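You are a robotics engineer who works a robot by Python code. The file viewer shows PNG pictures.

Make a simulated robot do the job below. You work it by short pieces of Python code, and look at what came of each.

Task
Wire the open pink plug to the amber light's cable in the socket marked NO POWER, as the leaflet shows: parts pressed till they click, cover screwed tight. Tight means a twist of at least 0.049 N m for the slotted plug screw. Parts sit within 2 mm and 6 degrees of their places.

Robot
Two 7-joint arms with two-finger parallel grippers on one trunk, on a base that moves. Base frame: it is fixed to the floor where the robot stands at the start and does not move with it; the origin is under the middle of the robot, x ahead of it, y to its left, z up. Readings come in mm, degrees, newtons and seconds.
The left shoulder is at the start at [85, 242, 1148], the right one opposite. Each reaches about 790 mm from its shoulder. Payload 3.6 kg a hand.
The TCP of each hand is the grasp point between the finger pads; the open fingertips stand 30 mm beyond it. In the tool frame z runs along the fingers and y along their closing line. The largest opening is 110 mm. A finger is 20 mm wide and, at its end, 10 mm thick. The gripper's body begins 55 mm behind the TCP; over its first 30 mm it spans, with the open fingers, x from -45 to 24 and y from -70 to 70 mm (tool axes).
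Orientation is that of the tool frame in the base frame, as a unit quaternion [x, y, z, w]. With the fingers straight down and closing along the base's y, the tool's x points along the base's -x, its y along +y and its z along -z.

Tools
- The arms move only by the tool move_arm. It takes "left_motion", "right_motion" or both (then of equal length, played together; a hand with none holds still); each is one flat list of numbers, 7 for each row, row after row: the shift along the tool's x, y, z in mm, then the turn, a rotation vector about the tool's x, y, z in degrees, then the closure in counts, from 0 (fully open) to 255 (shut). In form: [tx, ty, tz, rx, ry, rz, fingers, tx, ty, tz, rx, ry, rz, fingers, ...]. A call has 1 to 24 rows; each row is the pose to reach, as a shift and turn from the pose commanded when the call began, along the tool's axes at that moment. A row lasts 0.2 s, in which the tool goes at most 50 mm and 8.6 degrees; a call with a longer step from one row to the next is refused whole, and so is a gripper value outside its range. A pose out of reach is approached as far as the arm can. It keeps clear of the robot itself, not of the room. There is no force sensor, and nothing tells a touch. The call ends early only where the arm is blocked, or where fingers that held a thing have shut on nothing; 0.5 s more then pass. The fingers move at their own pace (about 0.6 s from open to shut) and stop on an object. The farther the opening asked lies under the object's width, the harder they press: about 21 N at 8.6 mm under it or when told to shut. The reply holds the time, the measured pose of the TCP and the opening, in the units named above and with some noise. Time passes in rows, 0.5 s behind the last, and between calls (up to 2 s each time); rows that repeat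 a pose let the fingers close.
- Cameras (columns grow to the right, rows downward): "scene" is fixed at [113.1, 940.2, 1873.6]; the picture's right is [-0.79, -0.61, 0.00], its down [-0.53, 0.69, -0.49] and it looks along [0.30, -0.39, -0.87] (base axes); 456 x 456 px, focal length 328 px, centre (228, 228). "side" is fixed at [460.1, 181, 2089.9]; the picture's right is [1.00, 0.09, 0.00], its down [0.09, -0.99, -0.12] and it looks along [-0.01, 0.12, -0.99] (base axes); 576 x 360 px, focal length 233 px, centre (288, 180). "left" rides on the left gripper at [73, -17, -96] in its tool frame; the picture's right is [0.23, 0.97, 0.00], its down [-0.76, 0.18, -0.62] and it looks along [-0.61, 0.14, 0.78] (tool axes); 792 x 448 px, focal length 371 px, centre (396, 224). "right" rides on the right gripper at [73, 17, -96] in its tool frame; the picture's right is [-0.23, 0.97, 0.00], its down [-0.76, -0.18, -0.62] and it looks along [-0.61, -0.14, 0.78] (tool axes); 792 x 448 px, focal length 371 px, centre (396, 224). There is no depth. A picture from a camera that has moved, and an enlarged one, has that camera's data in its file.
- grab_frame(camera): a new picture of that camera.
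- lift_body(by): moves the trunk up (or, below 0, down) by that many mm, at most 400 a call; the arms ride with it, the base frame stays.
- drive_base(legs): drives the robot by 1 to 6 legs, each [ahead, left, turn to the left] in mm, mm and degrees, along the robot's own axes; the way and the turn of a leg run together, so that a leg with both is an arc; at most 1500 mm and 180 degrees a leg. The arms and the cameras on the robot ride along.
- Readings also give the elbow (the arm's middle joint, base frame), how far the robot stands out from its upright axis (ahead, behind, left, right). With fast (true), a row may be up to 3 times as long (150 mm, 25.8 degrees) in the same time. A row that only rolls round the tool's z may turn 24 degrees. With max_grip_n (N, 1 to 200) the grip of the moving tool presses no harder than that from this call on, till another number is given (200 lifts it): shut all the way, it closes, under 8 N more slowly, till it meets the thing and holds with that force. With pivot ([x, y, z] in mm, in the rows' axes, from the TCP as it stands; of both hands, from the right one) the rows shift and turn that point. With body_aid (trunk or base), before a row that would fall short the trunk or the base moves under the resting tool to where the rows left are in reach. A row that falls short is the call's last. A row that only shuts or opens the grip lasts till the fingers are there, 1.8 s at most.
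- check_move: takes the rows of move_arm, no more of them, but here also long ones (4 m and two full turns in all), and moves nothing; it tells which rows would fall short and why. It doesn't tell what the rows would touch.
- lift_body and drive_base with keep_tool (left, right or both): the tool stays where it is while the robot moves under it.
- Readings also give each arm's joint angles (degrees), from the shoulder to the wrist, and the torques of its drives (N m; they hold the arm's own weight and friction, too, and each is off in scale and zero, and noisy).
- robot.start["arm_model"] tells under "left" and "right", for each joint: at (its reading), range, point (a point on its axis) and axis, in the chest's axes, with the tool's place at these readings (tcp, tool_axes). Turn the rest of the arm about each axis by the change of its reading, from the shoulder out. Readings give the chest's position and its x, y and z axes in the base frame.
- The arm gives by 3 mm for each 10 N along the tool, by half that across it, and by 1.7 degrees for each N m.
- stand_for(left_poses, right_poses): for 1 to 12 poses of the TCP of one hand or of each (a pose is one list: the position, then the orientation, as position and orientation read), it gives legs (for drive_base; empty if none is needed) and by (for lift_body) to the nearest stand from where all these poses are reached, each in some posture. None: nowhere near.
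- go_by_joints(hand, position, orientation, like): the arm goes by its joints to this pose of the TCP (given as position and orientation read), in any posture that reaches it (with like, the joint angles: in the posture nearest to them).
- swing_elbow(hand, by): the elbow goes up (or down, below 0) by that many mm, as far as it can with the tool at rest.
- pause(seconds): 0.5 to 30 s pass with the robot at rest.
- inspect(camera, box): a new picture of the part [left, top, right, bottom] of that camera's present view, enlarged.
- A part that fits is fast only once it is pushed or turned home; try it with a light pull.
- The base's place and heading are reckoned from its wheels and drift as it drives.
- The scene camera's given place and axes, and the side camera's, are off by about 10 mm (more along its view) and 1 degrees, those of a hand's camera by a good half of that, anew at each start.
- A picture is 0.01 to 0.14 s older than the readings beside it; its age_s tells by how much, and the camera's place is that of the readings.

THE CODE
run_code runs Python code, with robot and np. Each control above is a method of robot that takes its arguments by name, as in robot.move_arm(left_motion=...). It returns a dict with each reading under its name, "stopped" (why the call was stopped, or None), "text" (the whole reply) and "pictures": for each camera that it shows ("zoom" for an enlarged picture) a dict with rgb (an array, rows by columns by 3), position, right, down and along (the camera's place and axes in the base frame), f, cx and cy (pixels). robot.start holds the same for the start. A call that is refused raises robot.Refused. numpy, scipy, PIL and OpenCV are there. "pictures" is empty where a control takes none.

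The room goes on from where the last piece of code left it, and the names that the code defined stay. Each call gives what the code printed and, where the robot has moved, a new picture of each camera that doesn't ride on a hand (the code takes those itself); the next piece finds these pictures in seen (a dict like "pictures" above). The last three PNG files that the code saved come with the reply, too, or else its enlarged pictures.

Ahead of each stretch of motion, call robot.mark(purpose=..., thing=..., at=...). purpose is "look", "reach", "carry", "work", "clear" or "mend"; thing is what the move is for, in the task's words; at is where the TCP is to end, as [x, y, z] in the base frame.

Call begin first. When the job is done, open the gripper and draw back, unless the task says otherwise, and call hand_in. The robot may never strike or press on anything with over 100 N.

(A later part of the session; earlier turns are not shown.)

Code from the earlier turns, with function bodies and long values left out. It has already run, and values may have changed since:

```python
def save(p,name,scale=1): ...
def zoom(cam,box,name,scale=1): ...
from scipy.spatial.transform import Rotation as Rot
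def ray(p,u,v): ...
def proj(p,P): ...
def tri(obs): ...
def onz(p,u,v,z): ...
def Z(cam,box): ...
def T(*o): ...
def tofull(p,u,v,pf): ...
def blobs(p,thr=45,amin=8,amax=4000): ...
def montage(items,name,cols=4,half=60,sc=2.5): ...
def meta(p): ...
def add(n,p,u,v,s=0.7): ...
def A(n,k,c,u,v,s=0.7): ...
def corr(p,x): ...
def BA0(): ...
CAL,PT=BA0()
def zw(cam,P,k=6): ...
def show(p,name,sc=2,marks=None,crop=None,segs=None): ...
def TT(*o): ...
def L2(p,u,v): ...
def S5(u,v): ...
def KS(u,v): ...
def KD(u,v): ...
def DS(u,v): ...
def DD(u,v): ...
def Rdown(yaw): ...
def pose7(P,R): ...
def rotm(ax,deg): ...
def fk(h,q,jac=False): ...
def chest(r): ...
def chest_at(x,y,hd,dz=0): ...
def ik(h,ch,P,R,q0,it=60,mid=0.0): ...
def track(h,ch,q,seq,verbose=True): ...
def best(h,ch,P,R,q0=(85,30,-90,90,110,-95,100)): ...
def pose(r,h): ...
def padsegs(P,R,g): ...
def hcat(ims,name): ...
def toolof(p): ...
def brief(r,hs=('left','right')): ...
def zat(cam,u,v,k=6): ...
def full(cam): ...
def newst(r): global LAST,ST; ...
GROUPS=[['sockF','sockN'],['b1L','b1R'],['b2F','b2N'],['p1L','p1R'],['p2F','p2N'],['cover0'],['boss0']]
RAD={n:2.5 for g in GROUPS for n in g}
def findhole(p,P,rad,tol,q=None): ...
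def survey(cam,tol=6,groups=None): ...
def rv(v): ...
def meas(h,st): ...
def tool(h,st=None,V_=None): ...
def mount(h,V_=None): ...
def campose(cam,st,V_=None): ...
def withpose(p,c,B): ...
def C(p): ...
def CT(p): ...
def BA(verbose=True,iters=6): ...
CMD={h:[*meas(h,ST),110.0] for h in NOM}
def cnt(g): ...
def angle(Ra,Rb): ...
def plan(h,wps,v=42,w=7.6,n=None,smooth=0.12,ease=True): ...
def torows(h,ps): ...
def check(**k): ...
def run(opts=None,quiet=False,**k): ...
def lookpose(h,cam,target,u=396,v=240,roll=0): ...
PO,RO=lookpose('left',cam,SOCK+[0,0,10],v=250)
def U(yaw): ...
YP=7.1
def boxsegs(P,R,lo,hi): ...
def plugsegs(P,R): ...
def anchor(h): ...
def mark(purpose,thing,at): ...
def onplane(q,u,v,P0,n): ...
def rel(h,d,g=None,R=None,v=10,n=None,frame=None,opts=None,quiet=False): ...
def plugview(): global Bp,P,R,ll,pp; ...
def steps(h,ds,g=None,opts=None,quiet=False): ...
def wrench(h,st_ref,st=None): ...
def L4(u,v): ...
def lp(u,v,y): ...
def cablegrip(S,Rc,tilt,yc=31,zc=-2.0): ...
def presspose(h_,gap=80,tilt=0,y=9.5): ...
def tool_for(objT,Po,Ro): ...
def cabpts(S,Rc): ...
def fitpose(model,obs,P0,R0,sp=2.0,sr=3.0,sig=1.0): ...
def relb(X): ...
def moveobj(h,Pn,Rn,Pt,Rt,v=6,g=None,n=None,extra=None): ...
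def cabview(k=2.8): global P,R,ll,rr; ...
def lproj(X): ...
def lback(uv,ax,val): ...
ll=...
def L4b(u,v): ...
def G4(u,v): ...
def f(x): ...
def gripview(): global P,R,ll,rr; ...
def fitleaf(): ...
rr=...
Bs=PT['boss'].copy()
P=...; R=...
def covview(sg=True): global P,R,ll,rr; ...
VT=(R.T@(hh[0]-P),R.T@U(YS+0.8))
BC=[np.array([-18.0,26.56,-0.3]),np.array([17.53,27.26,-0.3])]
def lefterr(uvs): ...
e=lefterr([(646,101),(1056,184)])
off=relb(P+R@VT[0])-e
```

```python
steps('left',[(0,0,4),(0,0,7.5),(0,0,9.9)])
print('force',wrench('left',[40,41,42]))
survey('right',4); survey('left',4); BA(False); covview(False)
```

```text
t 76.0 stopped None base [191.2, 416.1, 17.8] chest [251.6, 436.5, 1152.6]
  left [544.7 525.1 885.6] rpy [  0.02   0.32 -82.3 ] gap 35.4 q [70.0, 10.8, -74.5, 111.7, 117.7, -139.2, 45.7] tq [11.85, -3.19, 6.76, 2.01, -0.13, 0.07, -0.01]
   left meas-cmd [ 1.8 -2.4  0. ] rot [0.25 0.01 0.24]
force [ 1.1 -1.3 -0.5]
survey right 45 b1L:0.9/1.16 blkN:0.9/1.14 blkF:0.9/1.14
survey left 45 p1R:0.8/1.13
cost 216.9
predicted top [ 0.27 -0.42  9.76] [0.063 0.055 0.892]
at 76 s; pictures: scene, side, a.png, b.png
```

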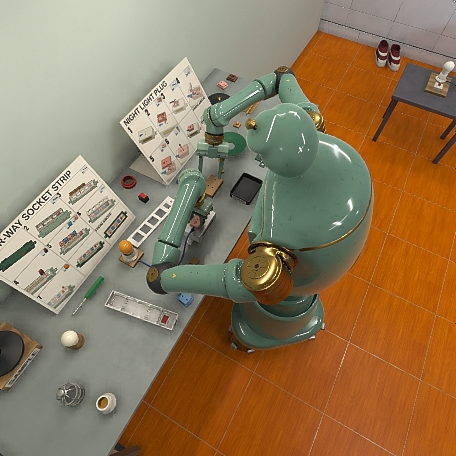

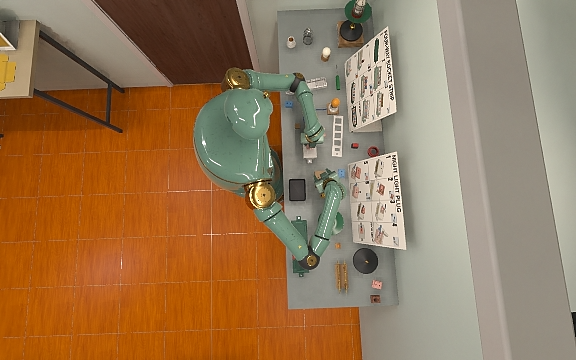

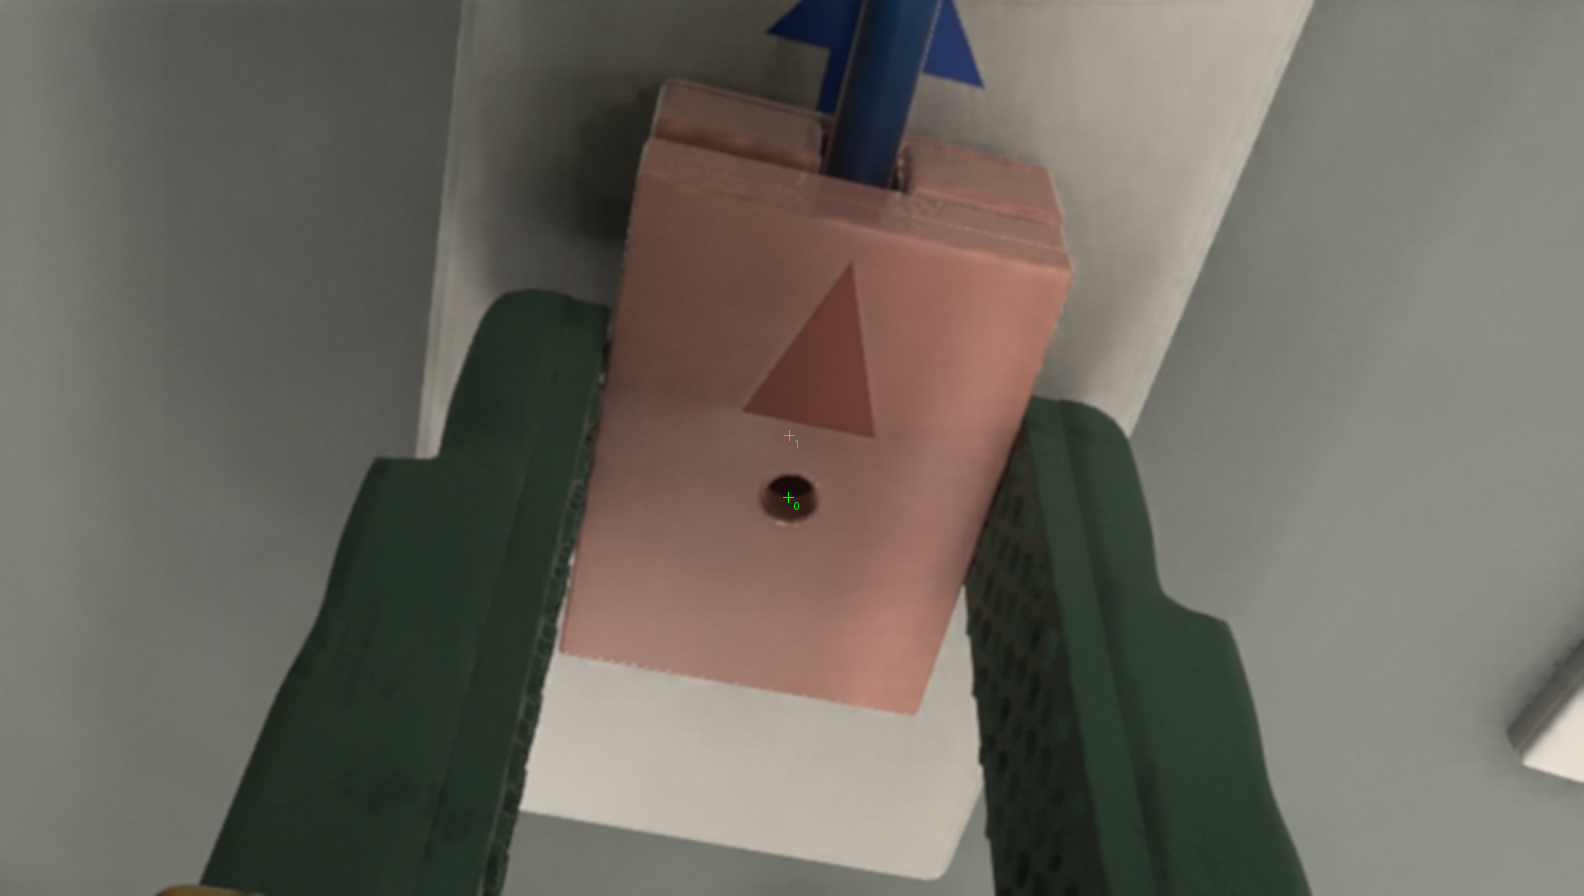

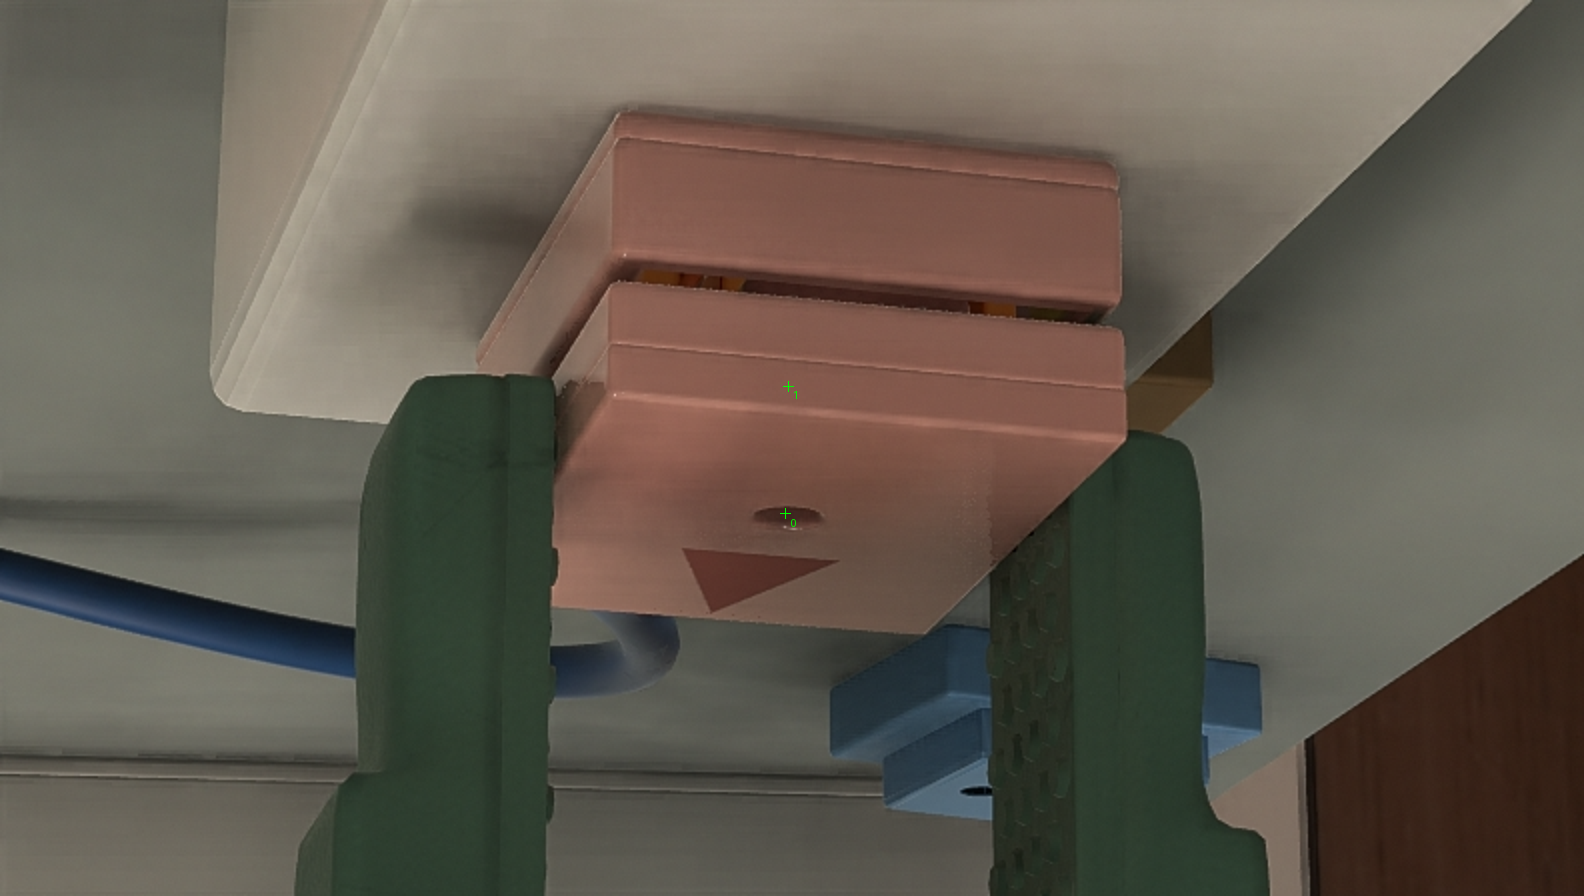

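```python
steps('left',[(0,0,3.5),(0,0.1,7.5),(-0.1,0.3,7.5),(-0.2,0.3,4),(-0.2,0.3,0.5),(-0.2,0.3,-1.6),(-0.2,0.3,-3.6)])
print('force',wrench('left',[40,41,42]))
survey('right',4); survey('left',4); BA(False); covview(False)
```

```text
t 77.7 stopped None base [191.1, 416.2, 17.8] chest [251.5, 436.7, 1152.8]
  left [544.7 525.3 884.2] rpy [  0.18   0.31 -82.3 ] gap 35.4 q [69.9, 10.8, -74.7, 111.6, 117.1, -138.7, 45.2] tq [10.95, -3.22, 5.81, 2.33, 0.06, 0.27, 0.01]
   left meas-cmd [ 2.  -2.2  2. ] rot [ 0.27 -0.17  0.23]
force [-0.2 -1.8 -2.7]
survey right 46 b1L:1.1/1.16 blkN:0.9/1.14 blkF:1.0/1.14
survey left 46 p1R:0.5/1.14
cost 219.1
predicted top [ 0.47 -0.21  8.11] [ 0.06  -0.13   0.874]
at 78 s; pictures: scene, side, a.png, b.png
```

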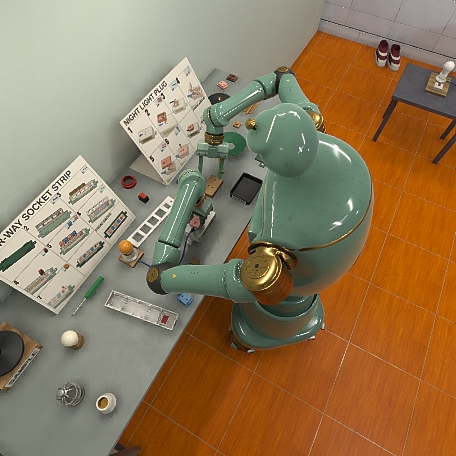

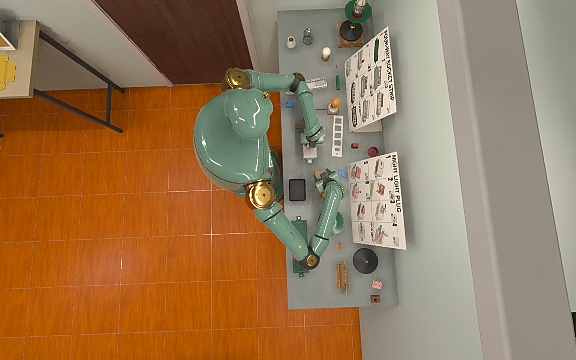

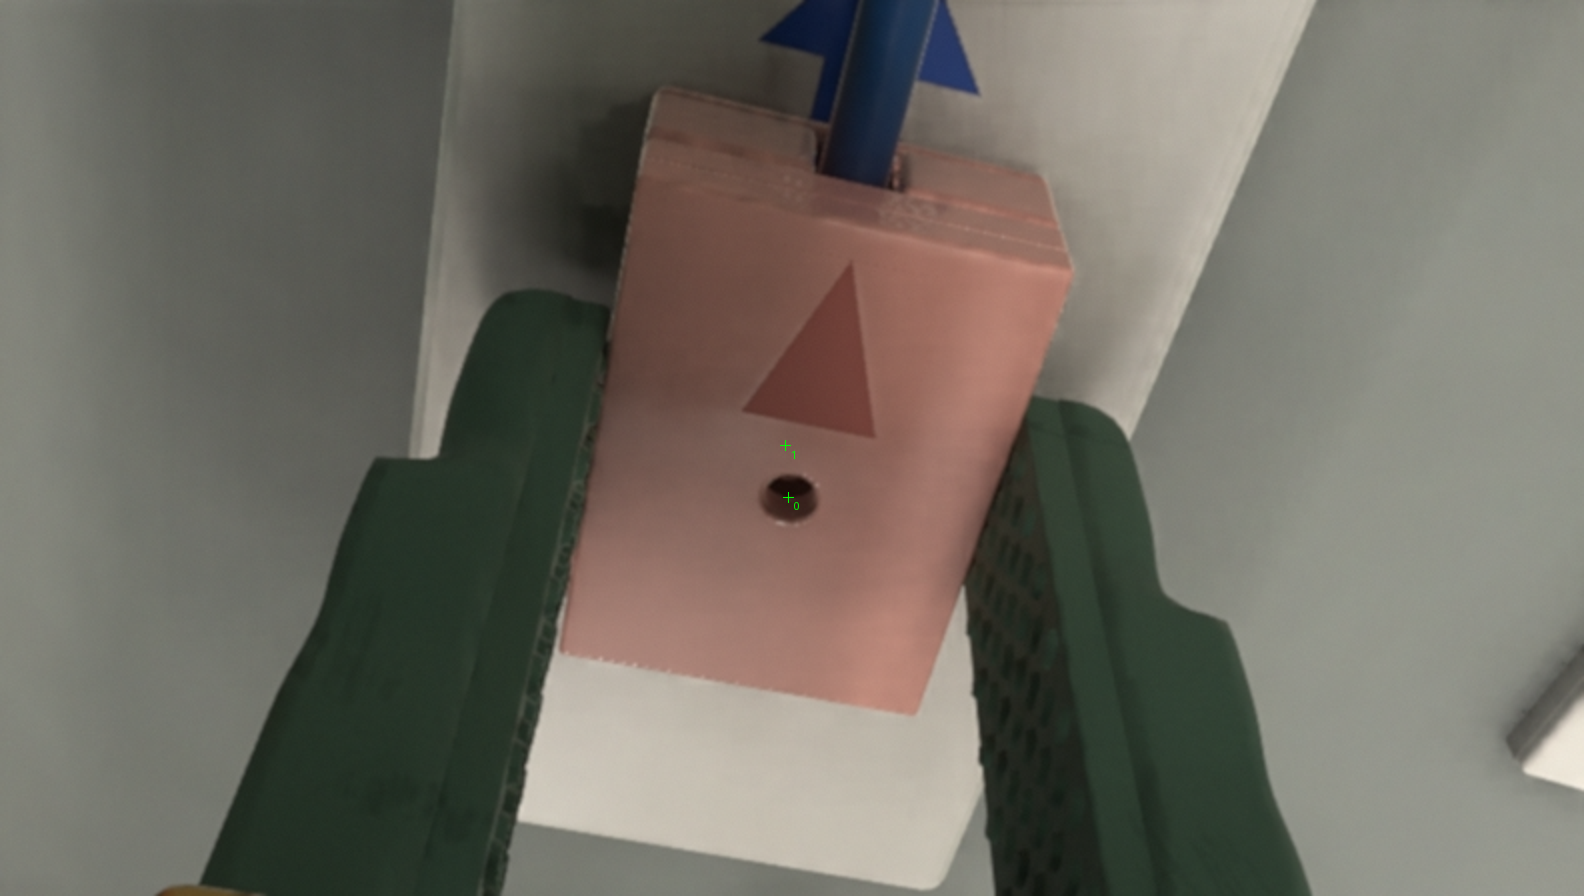

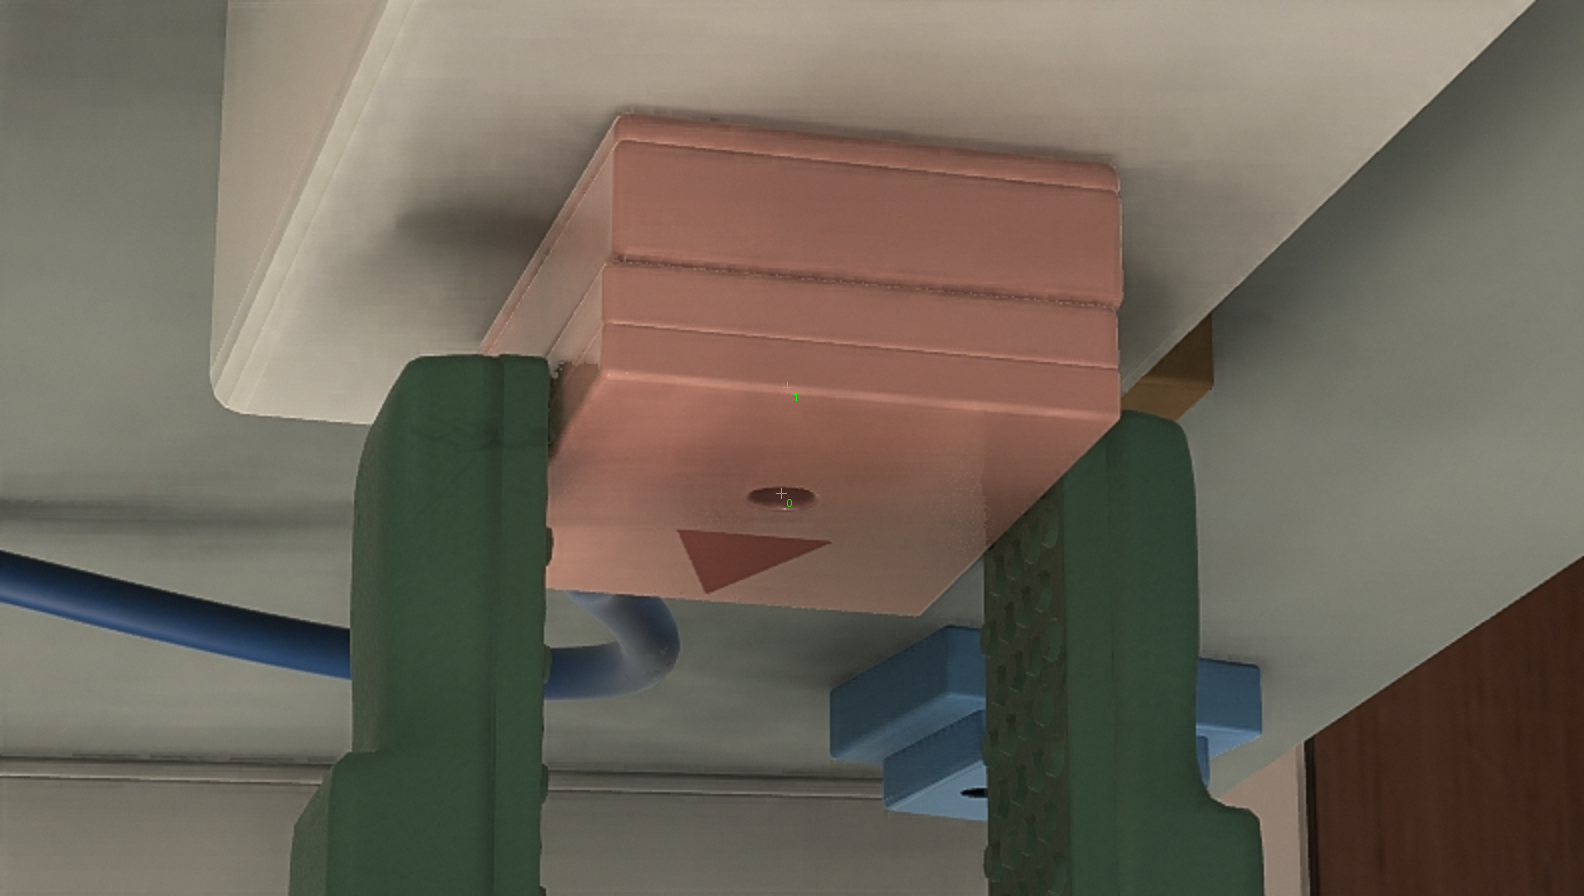

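```python
steps('left',[(-0.4,0,-2),(-0.4,0,-5),(-0.3,0,-7.5),(-0.2,0,-9.5)])
print('force',wrench('left',[40,41,42]))
P0,R0,_=CMD['left']
mark('clear','cover',PO)
run(left=[(P0+[0,0,5],R0,0),(P0+[0,0,9.3],R0,0),(P0+[0,0,9.3],R0,50)])
survey('right',4); survey('left',4); BA(False); covview(False)
```

```text
t 78.9 stopped None base [191.1, 416.1, 17.8] chest [250.9, 434.6, 1151.9]
  left [545.1 526.5 883.7] rpy [  0.08  -0.09 -82.3 ] gap 35.4 q [68.6, 10.8, -73.5, 111.5, 117.1, -140.1, 45.2] tq [5.72, 1.02, 0.64, -0.88, -0.78, -0.33, -0.07]
   left meas-cmd [ 2.1 -1.1 10.5] rot [-0.06 -0.06  0.15]
force [  3.6   0.1 -24.4]
t 79.8 stopped None base [191.2, 416.2, 17.8] chest [251.7, 436.4, 1152.1]
  left [545.6 526.5 883.4] rpy [  0.06  -0.25 -82.3 ] gap 49.6 q [68.8, 10.8, -73.7, 111.7, 117.0, -139.7, 45.2] tq [11.74, -2.69, 6.33, 2.64, -0.1, 0.01, 0.03]
   left meas-cmd [ 2.6 -1.1  0.9] rot [-0.16 -0.05  0.16]
survey right 48 b1L:1.1/1.17 b2F:0.9/0.93 blkN:1.1/1.15 blkF:1.1/1.14
survey left 48 p1R:0.8/1.16
cost 225.3
predicted top [ 0.68 -0.24  6.82] [-0.367  0.054  0.789]
at 80 s; pictures: scene, side, a.png, b.png
```

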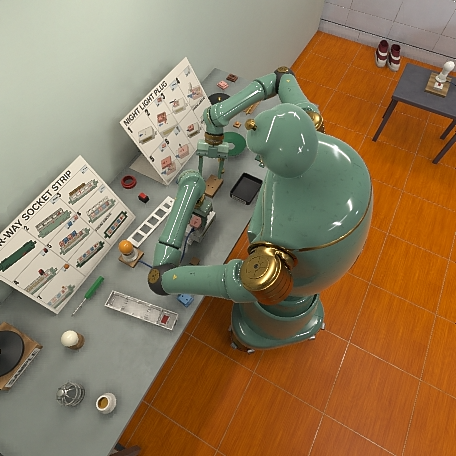

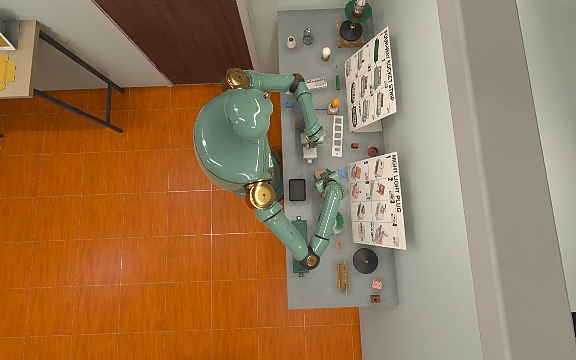

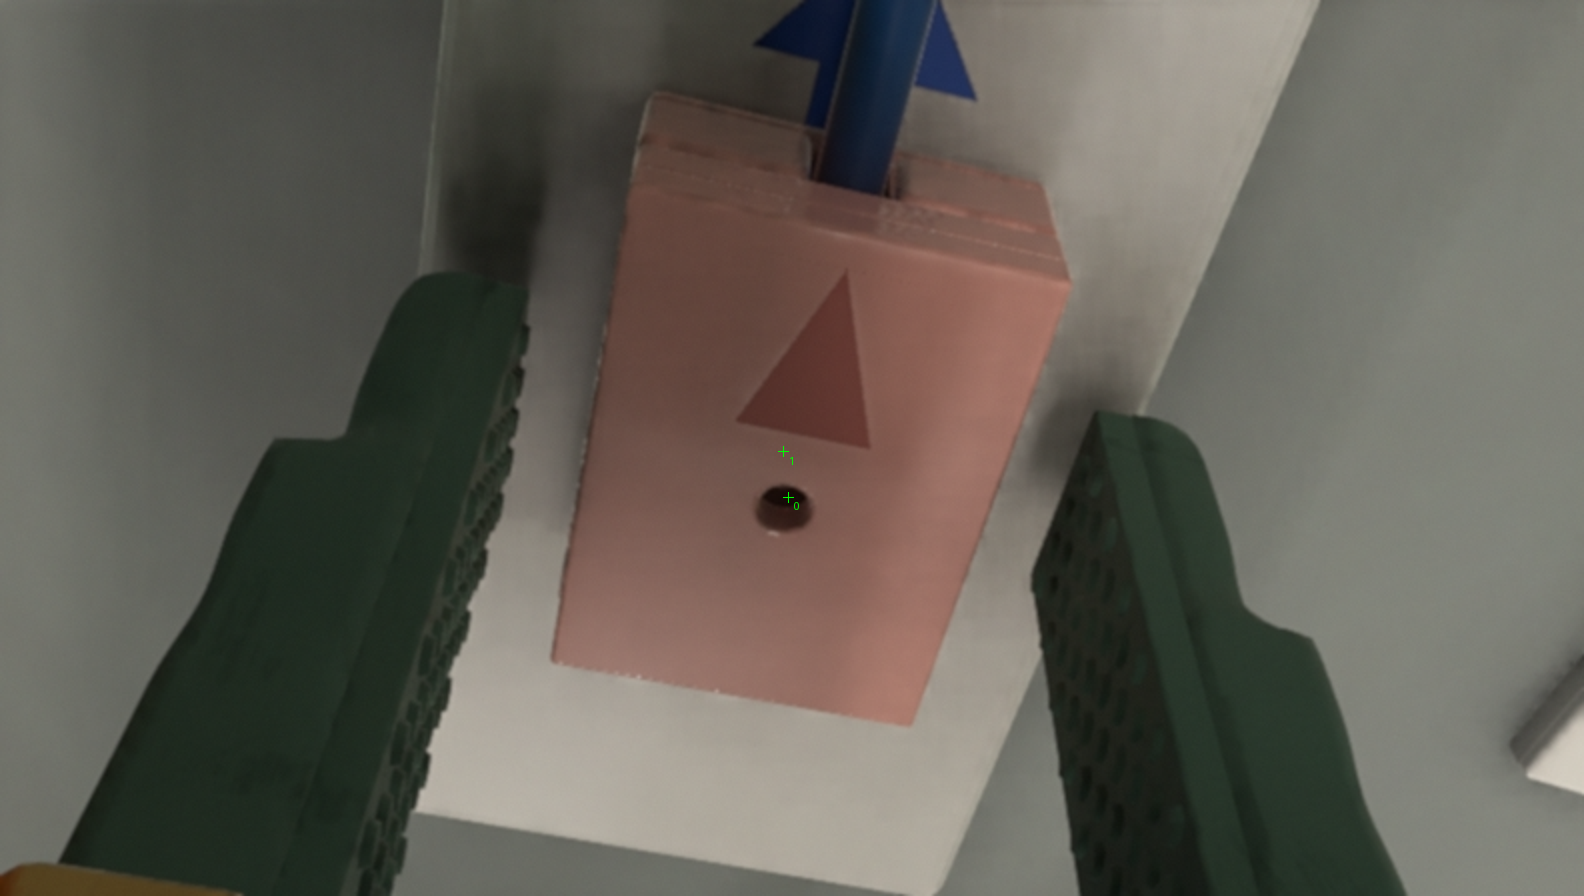

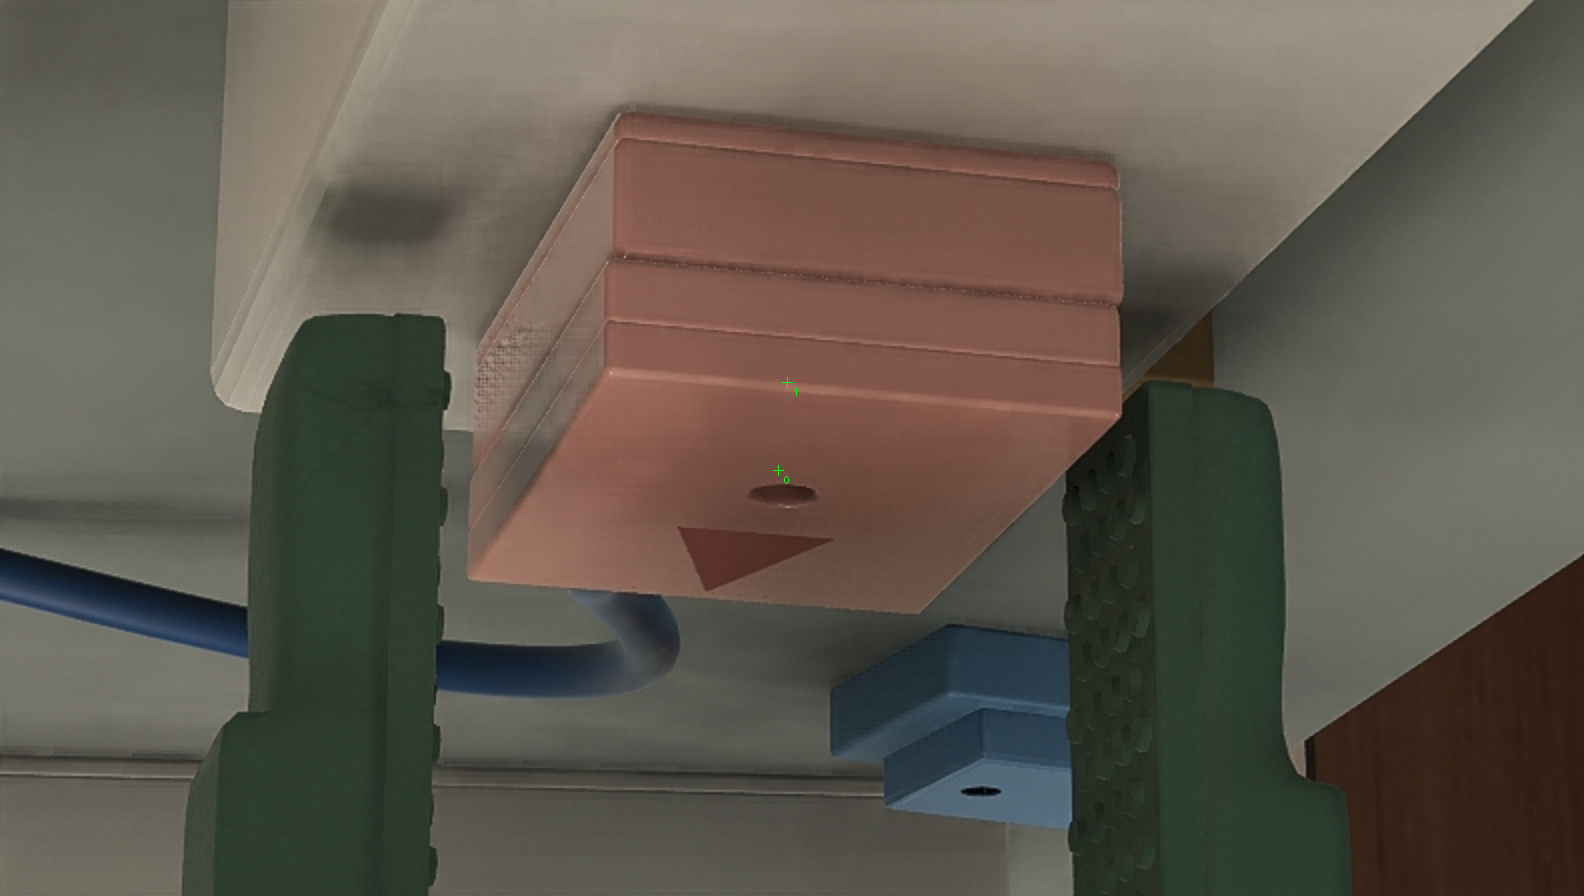

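```python
PT['hole']=TT(L2(ll,784,508),L2(rr,783,495))[0]; RAD['hole']=2.35; add('hole',*L2(ll,784,508),0.7); add('hole',*L2(rr,783,495),0.7); print('hole',relb(PT['hole']))
GROUPS.remove(['boss']); GROUPS.append(['hole'])
anchor('left'); P0,R0,_=CMD['left']; zc=PT['hole'][2]+31.0; print(P0,zc)
X=lambda z:np.array([P0[0]-0.5,P0[1],z])
mark('work','cover',X(zc))
run(left=[(X(zc-1),R0,50),(X(zc+5),R0,50),(X(zc+5),R0,16),(X(zc+1),R0,16),(X(zc-3),R0,16),(X(zc-7),R0,16),(X(zc-10),R0,16),(X(zc-12.5),R0,16)])
print('force',wrench('left',[40,41,42]))
survey('right',4); survey('left',4); BA(False); covview(False)
```

```text
hole [ 0.35 -0.26  8.59]
[545.874 525.535 882.284] 890.95
t 82.3 stopped None base [191.1, 416.2, 17.8] chest [249.9, 435.5, 1151.4]
  left [542.8 526.5 890.9] rpy [  0.15  -0.17 -82.3 ] gap 15.3 q [70.8, 11.0, -74.3, 112.1, 118.3, -138.6, 45.5] tq [3.93, -1.33, -1.76, -1.03, -0.01, 0.48, 0.09]
   left meas-cmd [-1.8  0.5 12.1] rot [-0.21 -0.15  0.23]
force [  1.2  -4.7 -30.3]
survey right 49 b2N:1.5/0.92 blkN:1.1/1.15 blkF:1.2/1.14 hole:1.1/1.15
survey left 49 p1R:0.8/1.15 hole:0.8/1.16
cost 231.7
predicted top [-0.8   0.27 15.29] [-0.43  -0.065  0.848]
at 82 s; pictures: scene, side, a.png, b.png
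```

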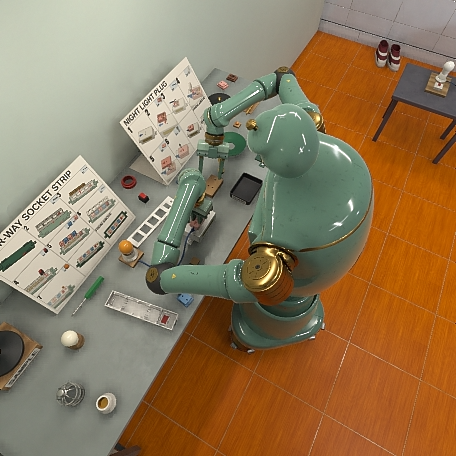

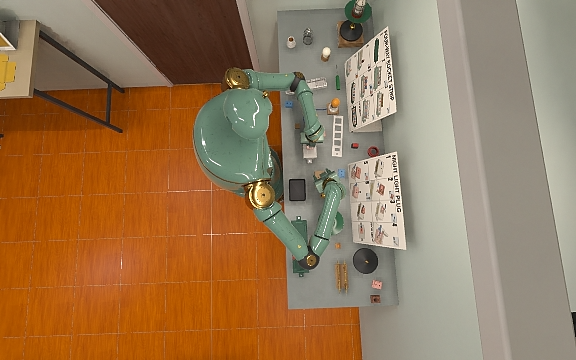

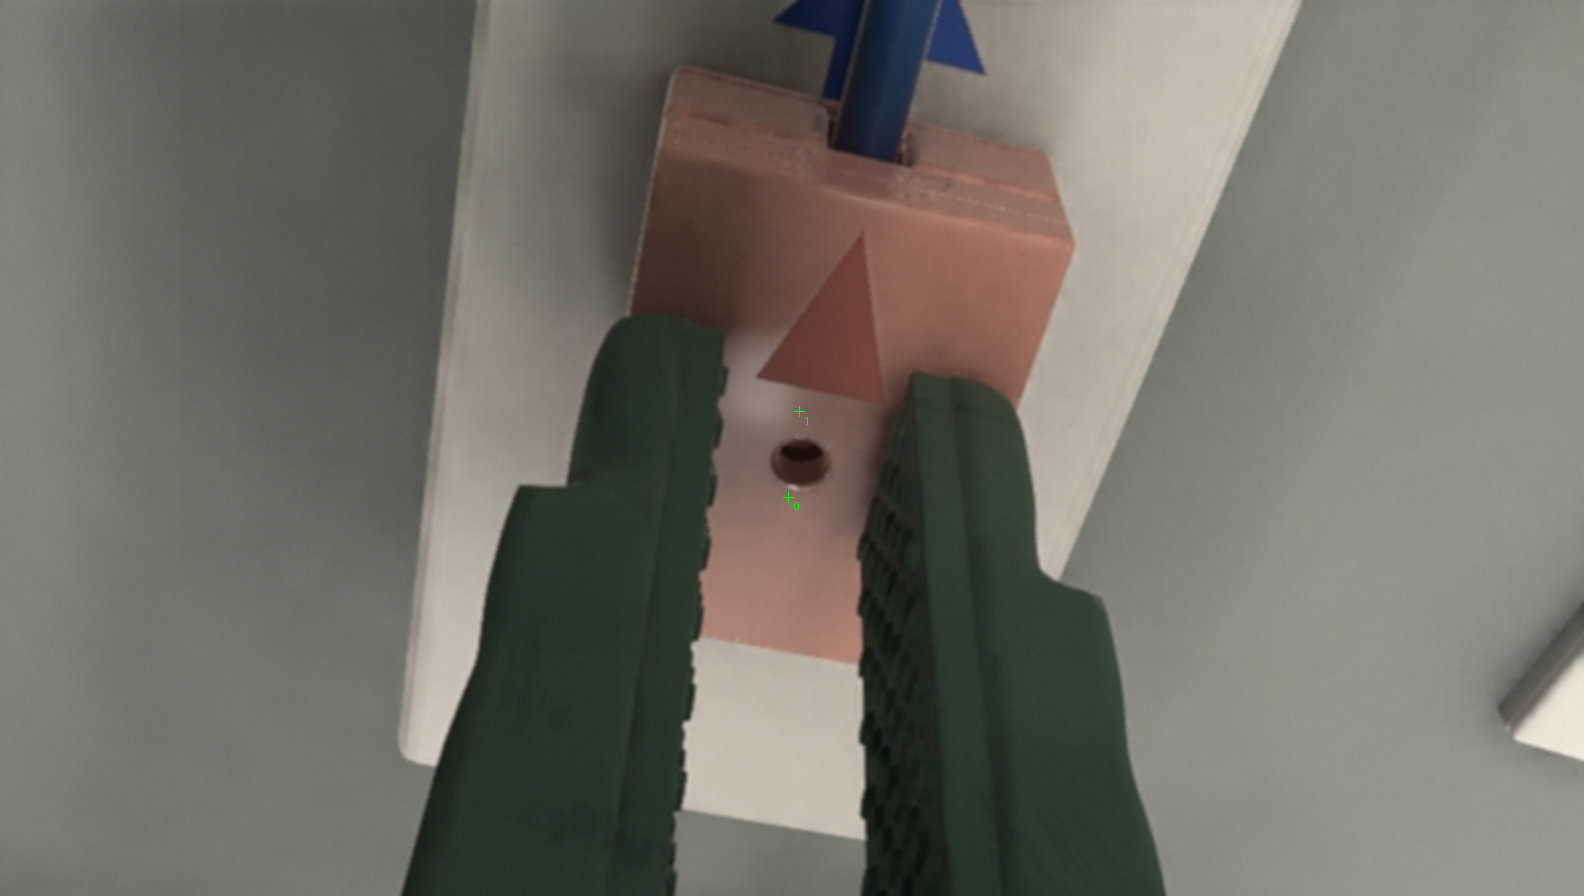

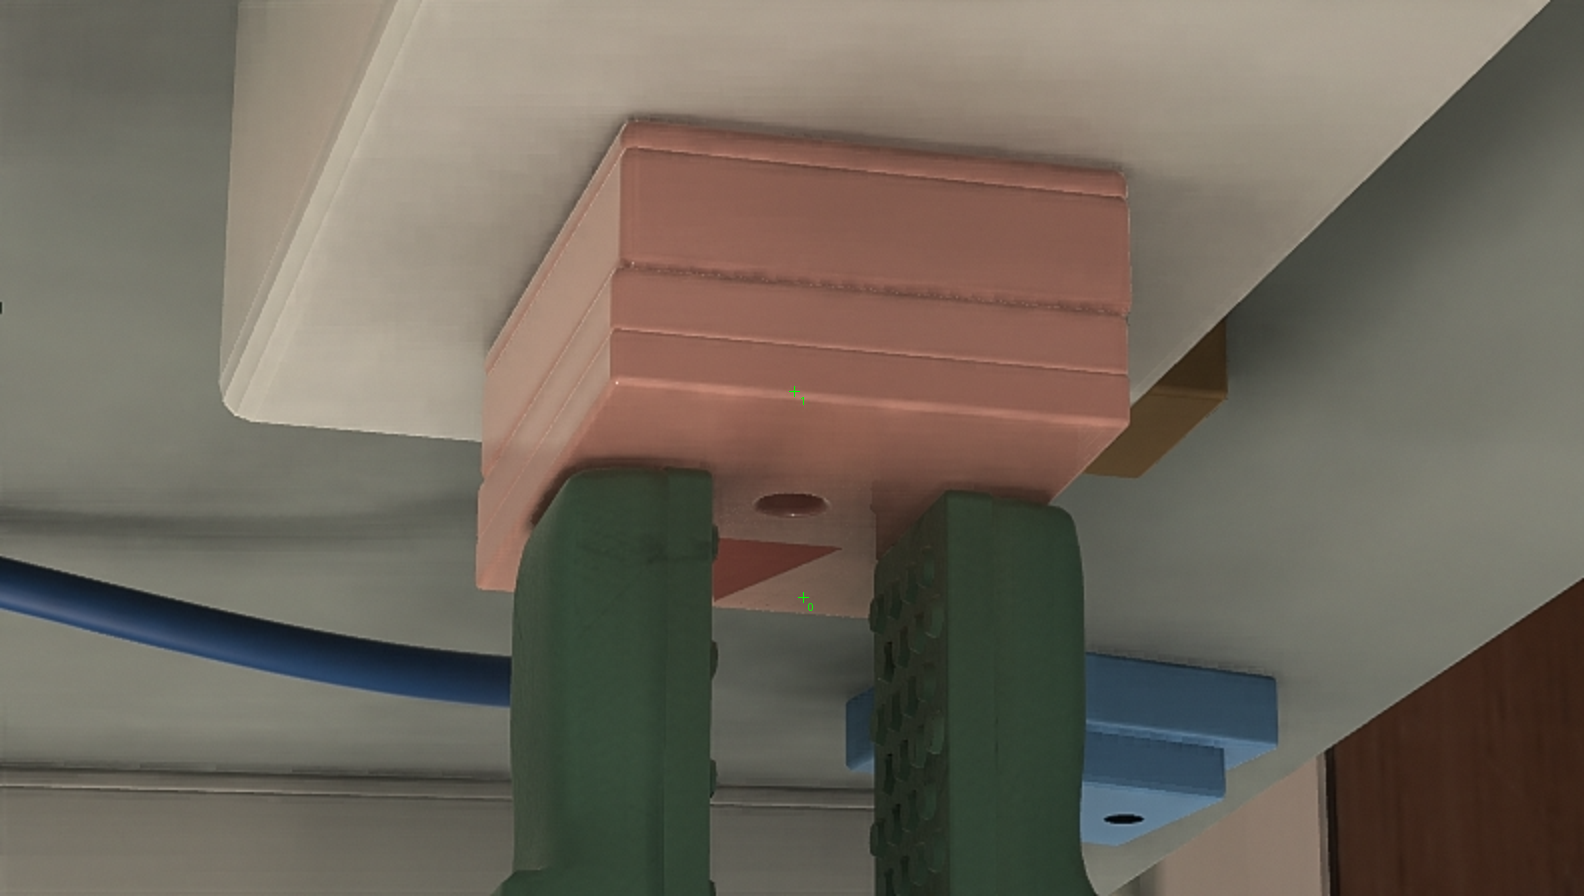

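```python
HOLE=PT['hole'].copy(); sc0=PT['screw0'].copy(); print(relb(HOLE),sc0,PT['blkN'][2])
cam=HOLE+[330*np.cos(np.radians(105)),330*np.sin(np.radians(105)),85]
PO2,RO2=lookpose('left',cam,HOLE+[0,0,6],v=240); print(PO2)
anchor('right'); P0,R0,_=CMD['left']
pl_=plan('left',[(P0+[0,0,32],R0,16,15),((P0+PO2)/2+[0,0,30],Rot.from_matrix([R0,RO2]).mean().as_matrix(),50),(PO2,RO2,70)])
Gs=np.array([sc0[0],sc0[1],PT['blkN'][2]+31.2+0.3])
pr_=plan('right',[(Gs+[0,0,14],Rdown(YP+90),24)],n=len(pl_))
if check(left=pl_,right=pr_):
    mark('reach','slotted plug screw',Gs)
    run(left=pl_,right=pr_)
    survey('right',4); survey('left',4); survey('scene',2,[['hole']]); survey('side',2,[['hole']]); BA(['hole','screw0','blkN'])
    rs=zw('right',sc0,4); show(rs,'a.png',2,marks=[PT['screw0']])
    ls=zw('left',sc0+[0,0,5],6); show(ls,'b.png',4,crop=(246,124,546,324),marks=[PT['screw0']])
```

```text
[ 0.32 -0.27  8.6 ] [620.719 318.157 824.199] 820.4930650068957
[488.166 723.94  911.688]
check: 9 rows every row is in reach
t 84.7 stopped None base [191.1, 416.2, 17.8] chest [252.6, 435.2, 1152.5]
  left [486.9 726.4 912.5] rpy [  9.59 -34.05 -91.41] gap 70.5 q [24.2, 42.7, -10.4, 127.9, 125.1, -122.3, -16.1] tq [8.24, 5.03, 4.54, 3.17, 0.26, 0.43, 0.08]
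  right [621.  319.3 864.9] rpy [-0.01 -0.16 96.73] gap 23.0 q [85.1, 57.6, -92.2, 129.4, 105.0, -100.5, 25.0] tq [7.92, 2.07, 5.56, 1.23, -0.04, -0.02, 0.38]
   left meas-cmd [-1.   1.9 -0.2] rot [ 0.08 -0.24 -0.  ]
   right meas-cmd [-0.1  1.1 -0.4] rot [ 0.11  0.02 -0.35]
survey right 50 b1L:1.3/1.16 b1R:1.3/1.15 blkF:1.0/1.18
survey left 50 p1L:0.7/1.04 p1R:0.8/1.00 hole:0.8/0.74
survey scene 50 hole:0.2/1.03
survey side 50 hole:0.4/1.31
('m', 'left') [ 5.79  2.02 -1.04 -0.39  0.17 -0.2 ] +- [0.14 0.15 0.19 0.02 0.03 0.04]
('m', 'right') [ 5.33  2.08  2.95 -0.34 -0.07 -0.07] +- [0.13 0.14 0.18 0.03 0.03 0.03]
('p', 'screw0') [620.69 318.1  824.2 ] +- [0.21 0.19 0.27]
('p', 'blkN') [606.26 356.54 820.51] +- [0.14 0.16 0.14]
('p', 'hole') [545.7  523.42 859.95] +- [0.11 0.17 0.15]
('e', 'right', 50) [ 0.33  0.37  0.82  0.04 -0.07  0.06] +- [0.16 0.21 0.22 0.07 0.06 0.05]
('e', 'left', 50) [-0.51  0.09 -0.37  0.02  0.02 -0.02] +- [0.27 0.27 0.26 0.06 0.06 0.06]
cost 239.7
at 85 s; pictures: scene, side, a.png, b.png
```

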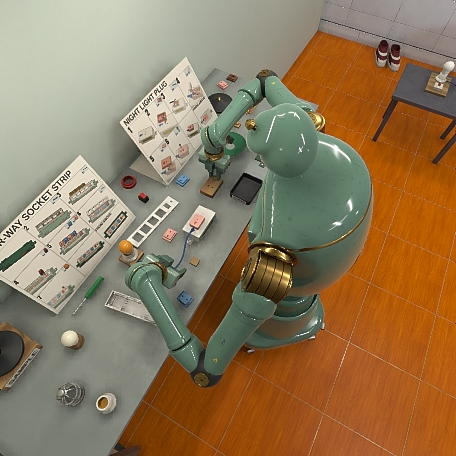

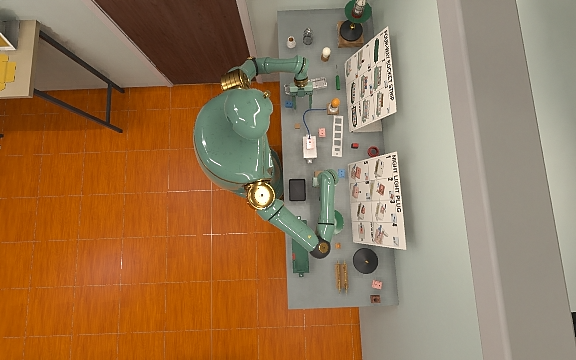

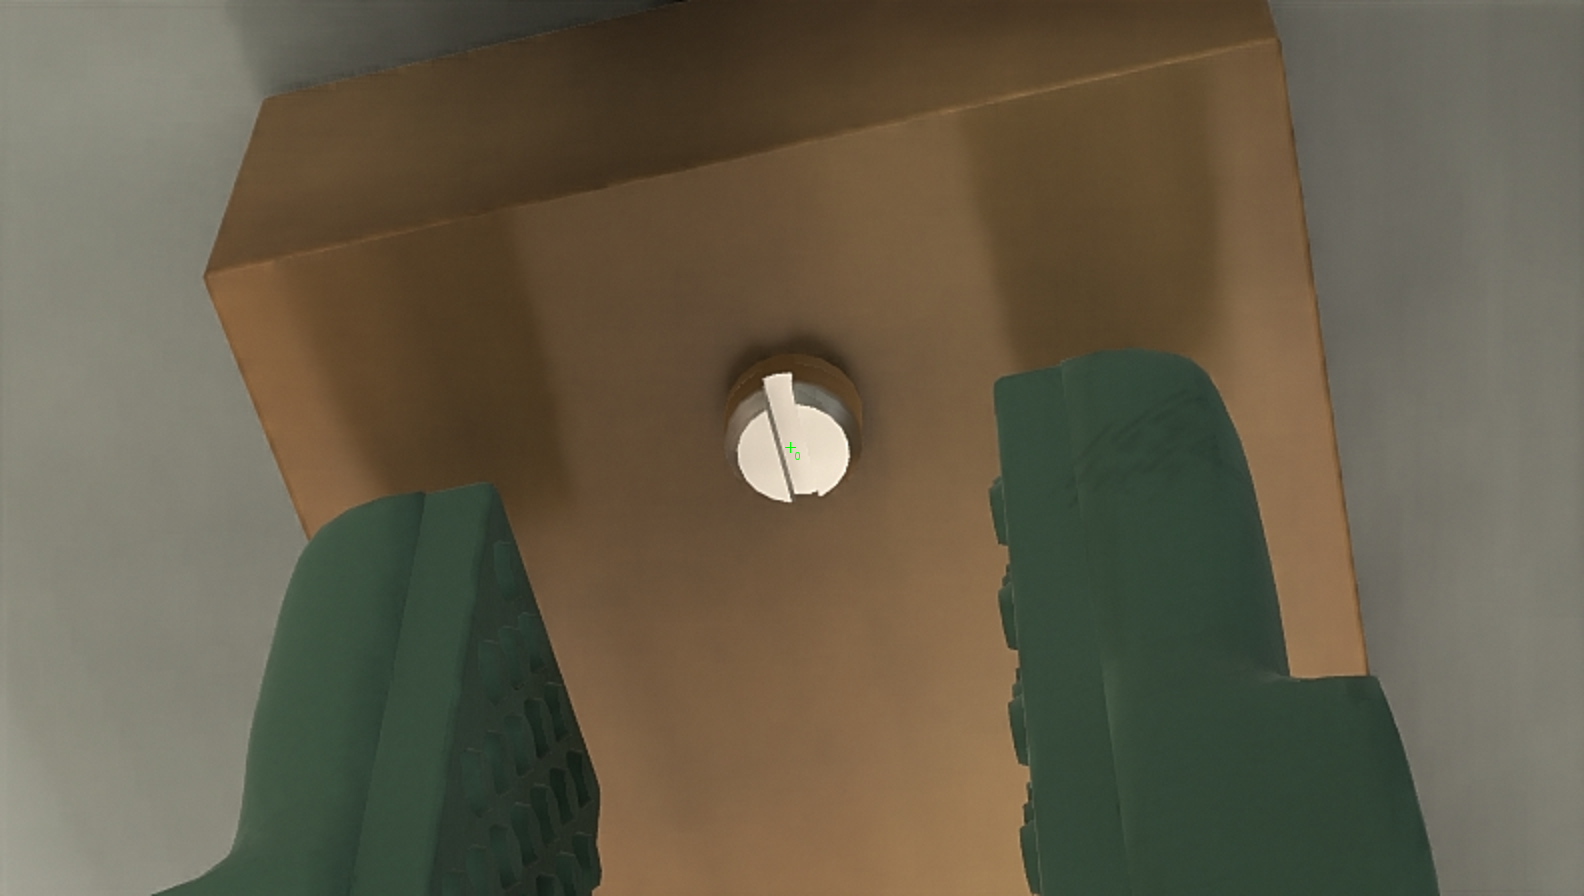

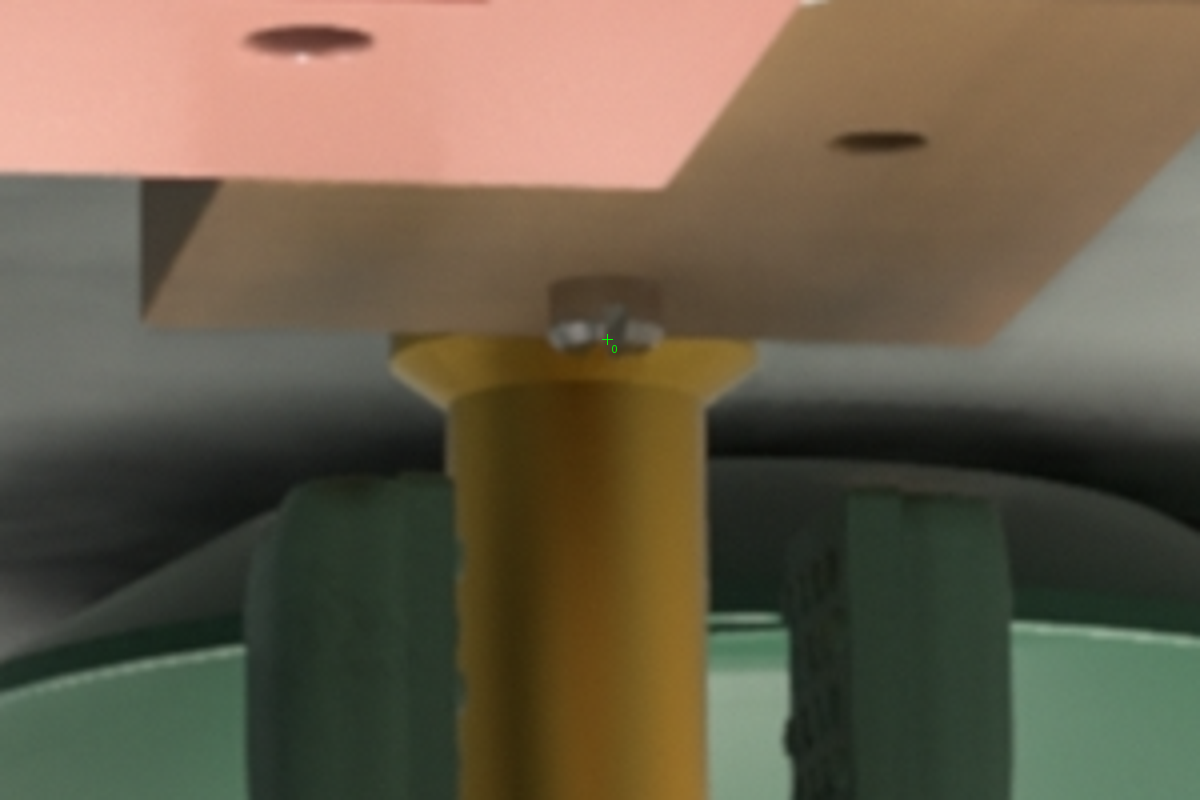

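```python
def L4c(p,u,v): return (p,246+u/4,124+v/4)
add('screw0',*L2(rs,793.5,452),0.6); add('screw0',*L4c(ls,605,341),0.7); add('blkF',*L4c(ls,878,141),0.5); BA(['screw0'])
P,R=tool('right'); sc0=PT['screw0'].copy()
o=L4c(ls,848,486); print('finger corner in tool',R.T@(onplane(C(ls),o[1],o[2],P+R@[-9.7,0,0],R[:,0])-P))
print('screw in tool',R.T@(sc0-P))
a=onz(C(rs),770/2,408/2,sc0[2]); b=onz(C(rs),792/2,502/2,sc0[2]); SL0=np.degrees(np.arctan2(*(b-a)[[1,0]])); print('slot dir',SL0)
anchor('right')
Gs=np.array([sc0[0],sc0[1],PT['blkN'][2]+31.0])
run(right=plan('right',[(Gs+[0,0,-0.5],Rdown(YP+90),14)],v=6))
survey('right',4); survey('left',4); BA(False); P,R=tool('right'); print('screw in tool',R.T@(sc0-P),'force',wrench('right',[50]))
rs=zw('right',sc0,4); show(rs,'a.png',2,marks=[PT['screw0']])
ls=zw('left',sc0+[0,0,5],6); show(ls,'b.png',4,crop=(246,124,546,324),marks=[PT['screw0']])
```

```text
('m', 'left') [ 5.8   2.01 -1.04 -0.39  0.17 -0.21] +- [0.14 0.15 0.19 0.02 0.03 0.04]
('m', 'right') [ 5.34  2.09  2.93 -0.34 -0.07 -0.08] +- [0.13 0.14 0.18 0.03 0.03 0.03]
('p', 'screw0') [620.59 318.21 824.34] +- [0.16 0.17 0.2 ]
('e', 'right', 50) [ 0.39  0.28  0.83  0.05 -0.05  0.08] +- [0.15 0.2  0.21 0.06 0.06 0.04]
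('e', 'left', 50) [-0.53  0.08 -0.35  0.03  0.02 -0.01] +- [0.22 0.25 0.23 0.03 0.05 0.03]
cost 243.8
finger corner in tool [ -9.7   -12.52   30.947]
screw in tool [ 1.39   0.56  42.029]
slot dir 95.02549785383341
t 86.1 stopped None base [191.1, 416.2, 17.8] chest [252.5, 435.1, 1152.5]
  right [621.1 318.2 853. ] rpy [ 0.15 -0.17 97.22] gap 12.4 q [82.9, 57.3, -92.7, 128.5, 102.1, -99.0, 23.7] tq [8.96, 1.35, 4.91, 0.75, -0.04, -0.09, 0.41]
   right meas-cmd [0.5 0.1 1.3] rot [0.12 0.11 0.11]
survey right 51 b1L:1.2/1.16 b1R:1.2/1.16 blkF:0.9/1.20
survey left 51 p1L:0.7/1.03 p1R:0.7/1.00 blkF:0.8/1.30
cost 250.8
screw in tool [ 0.623 -0.274 27.747] force [ 0.4 -0.  -0.5]
at 86 s; pictures: scene, side, a.png, b.png
```

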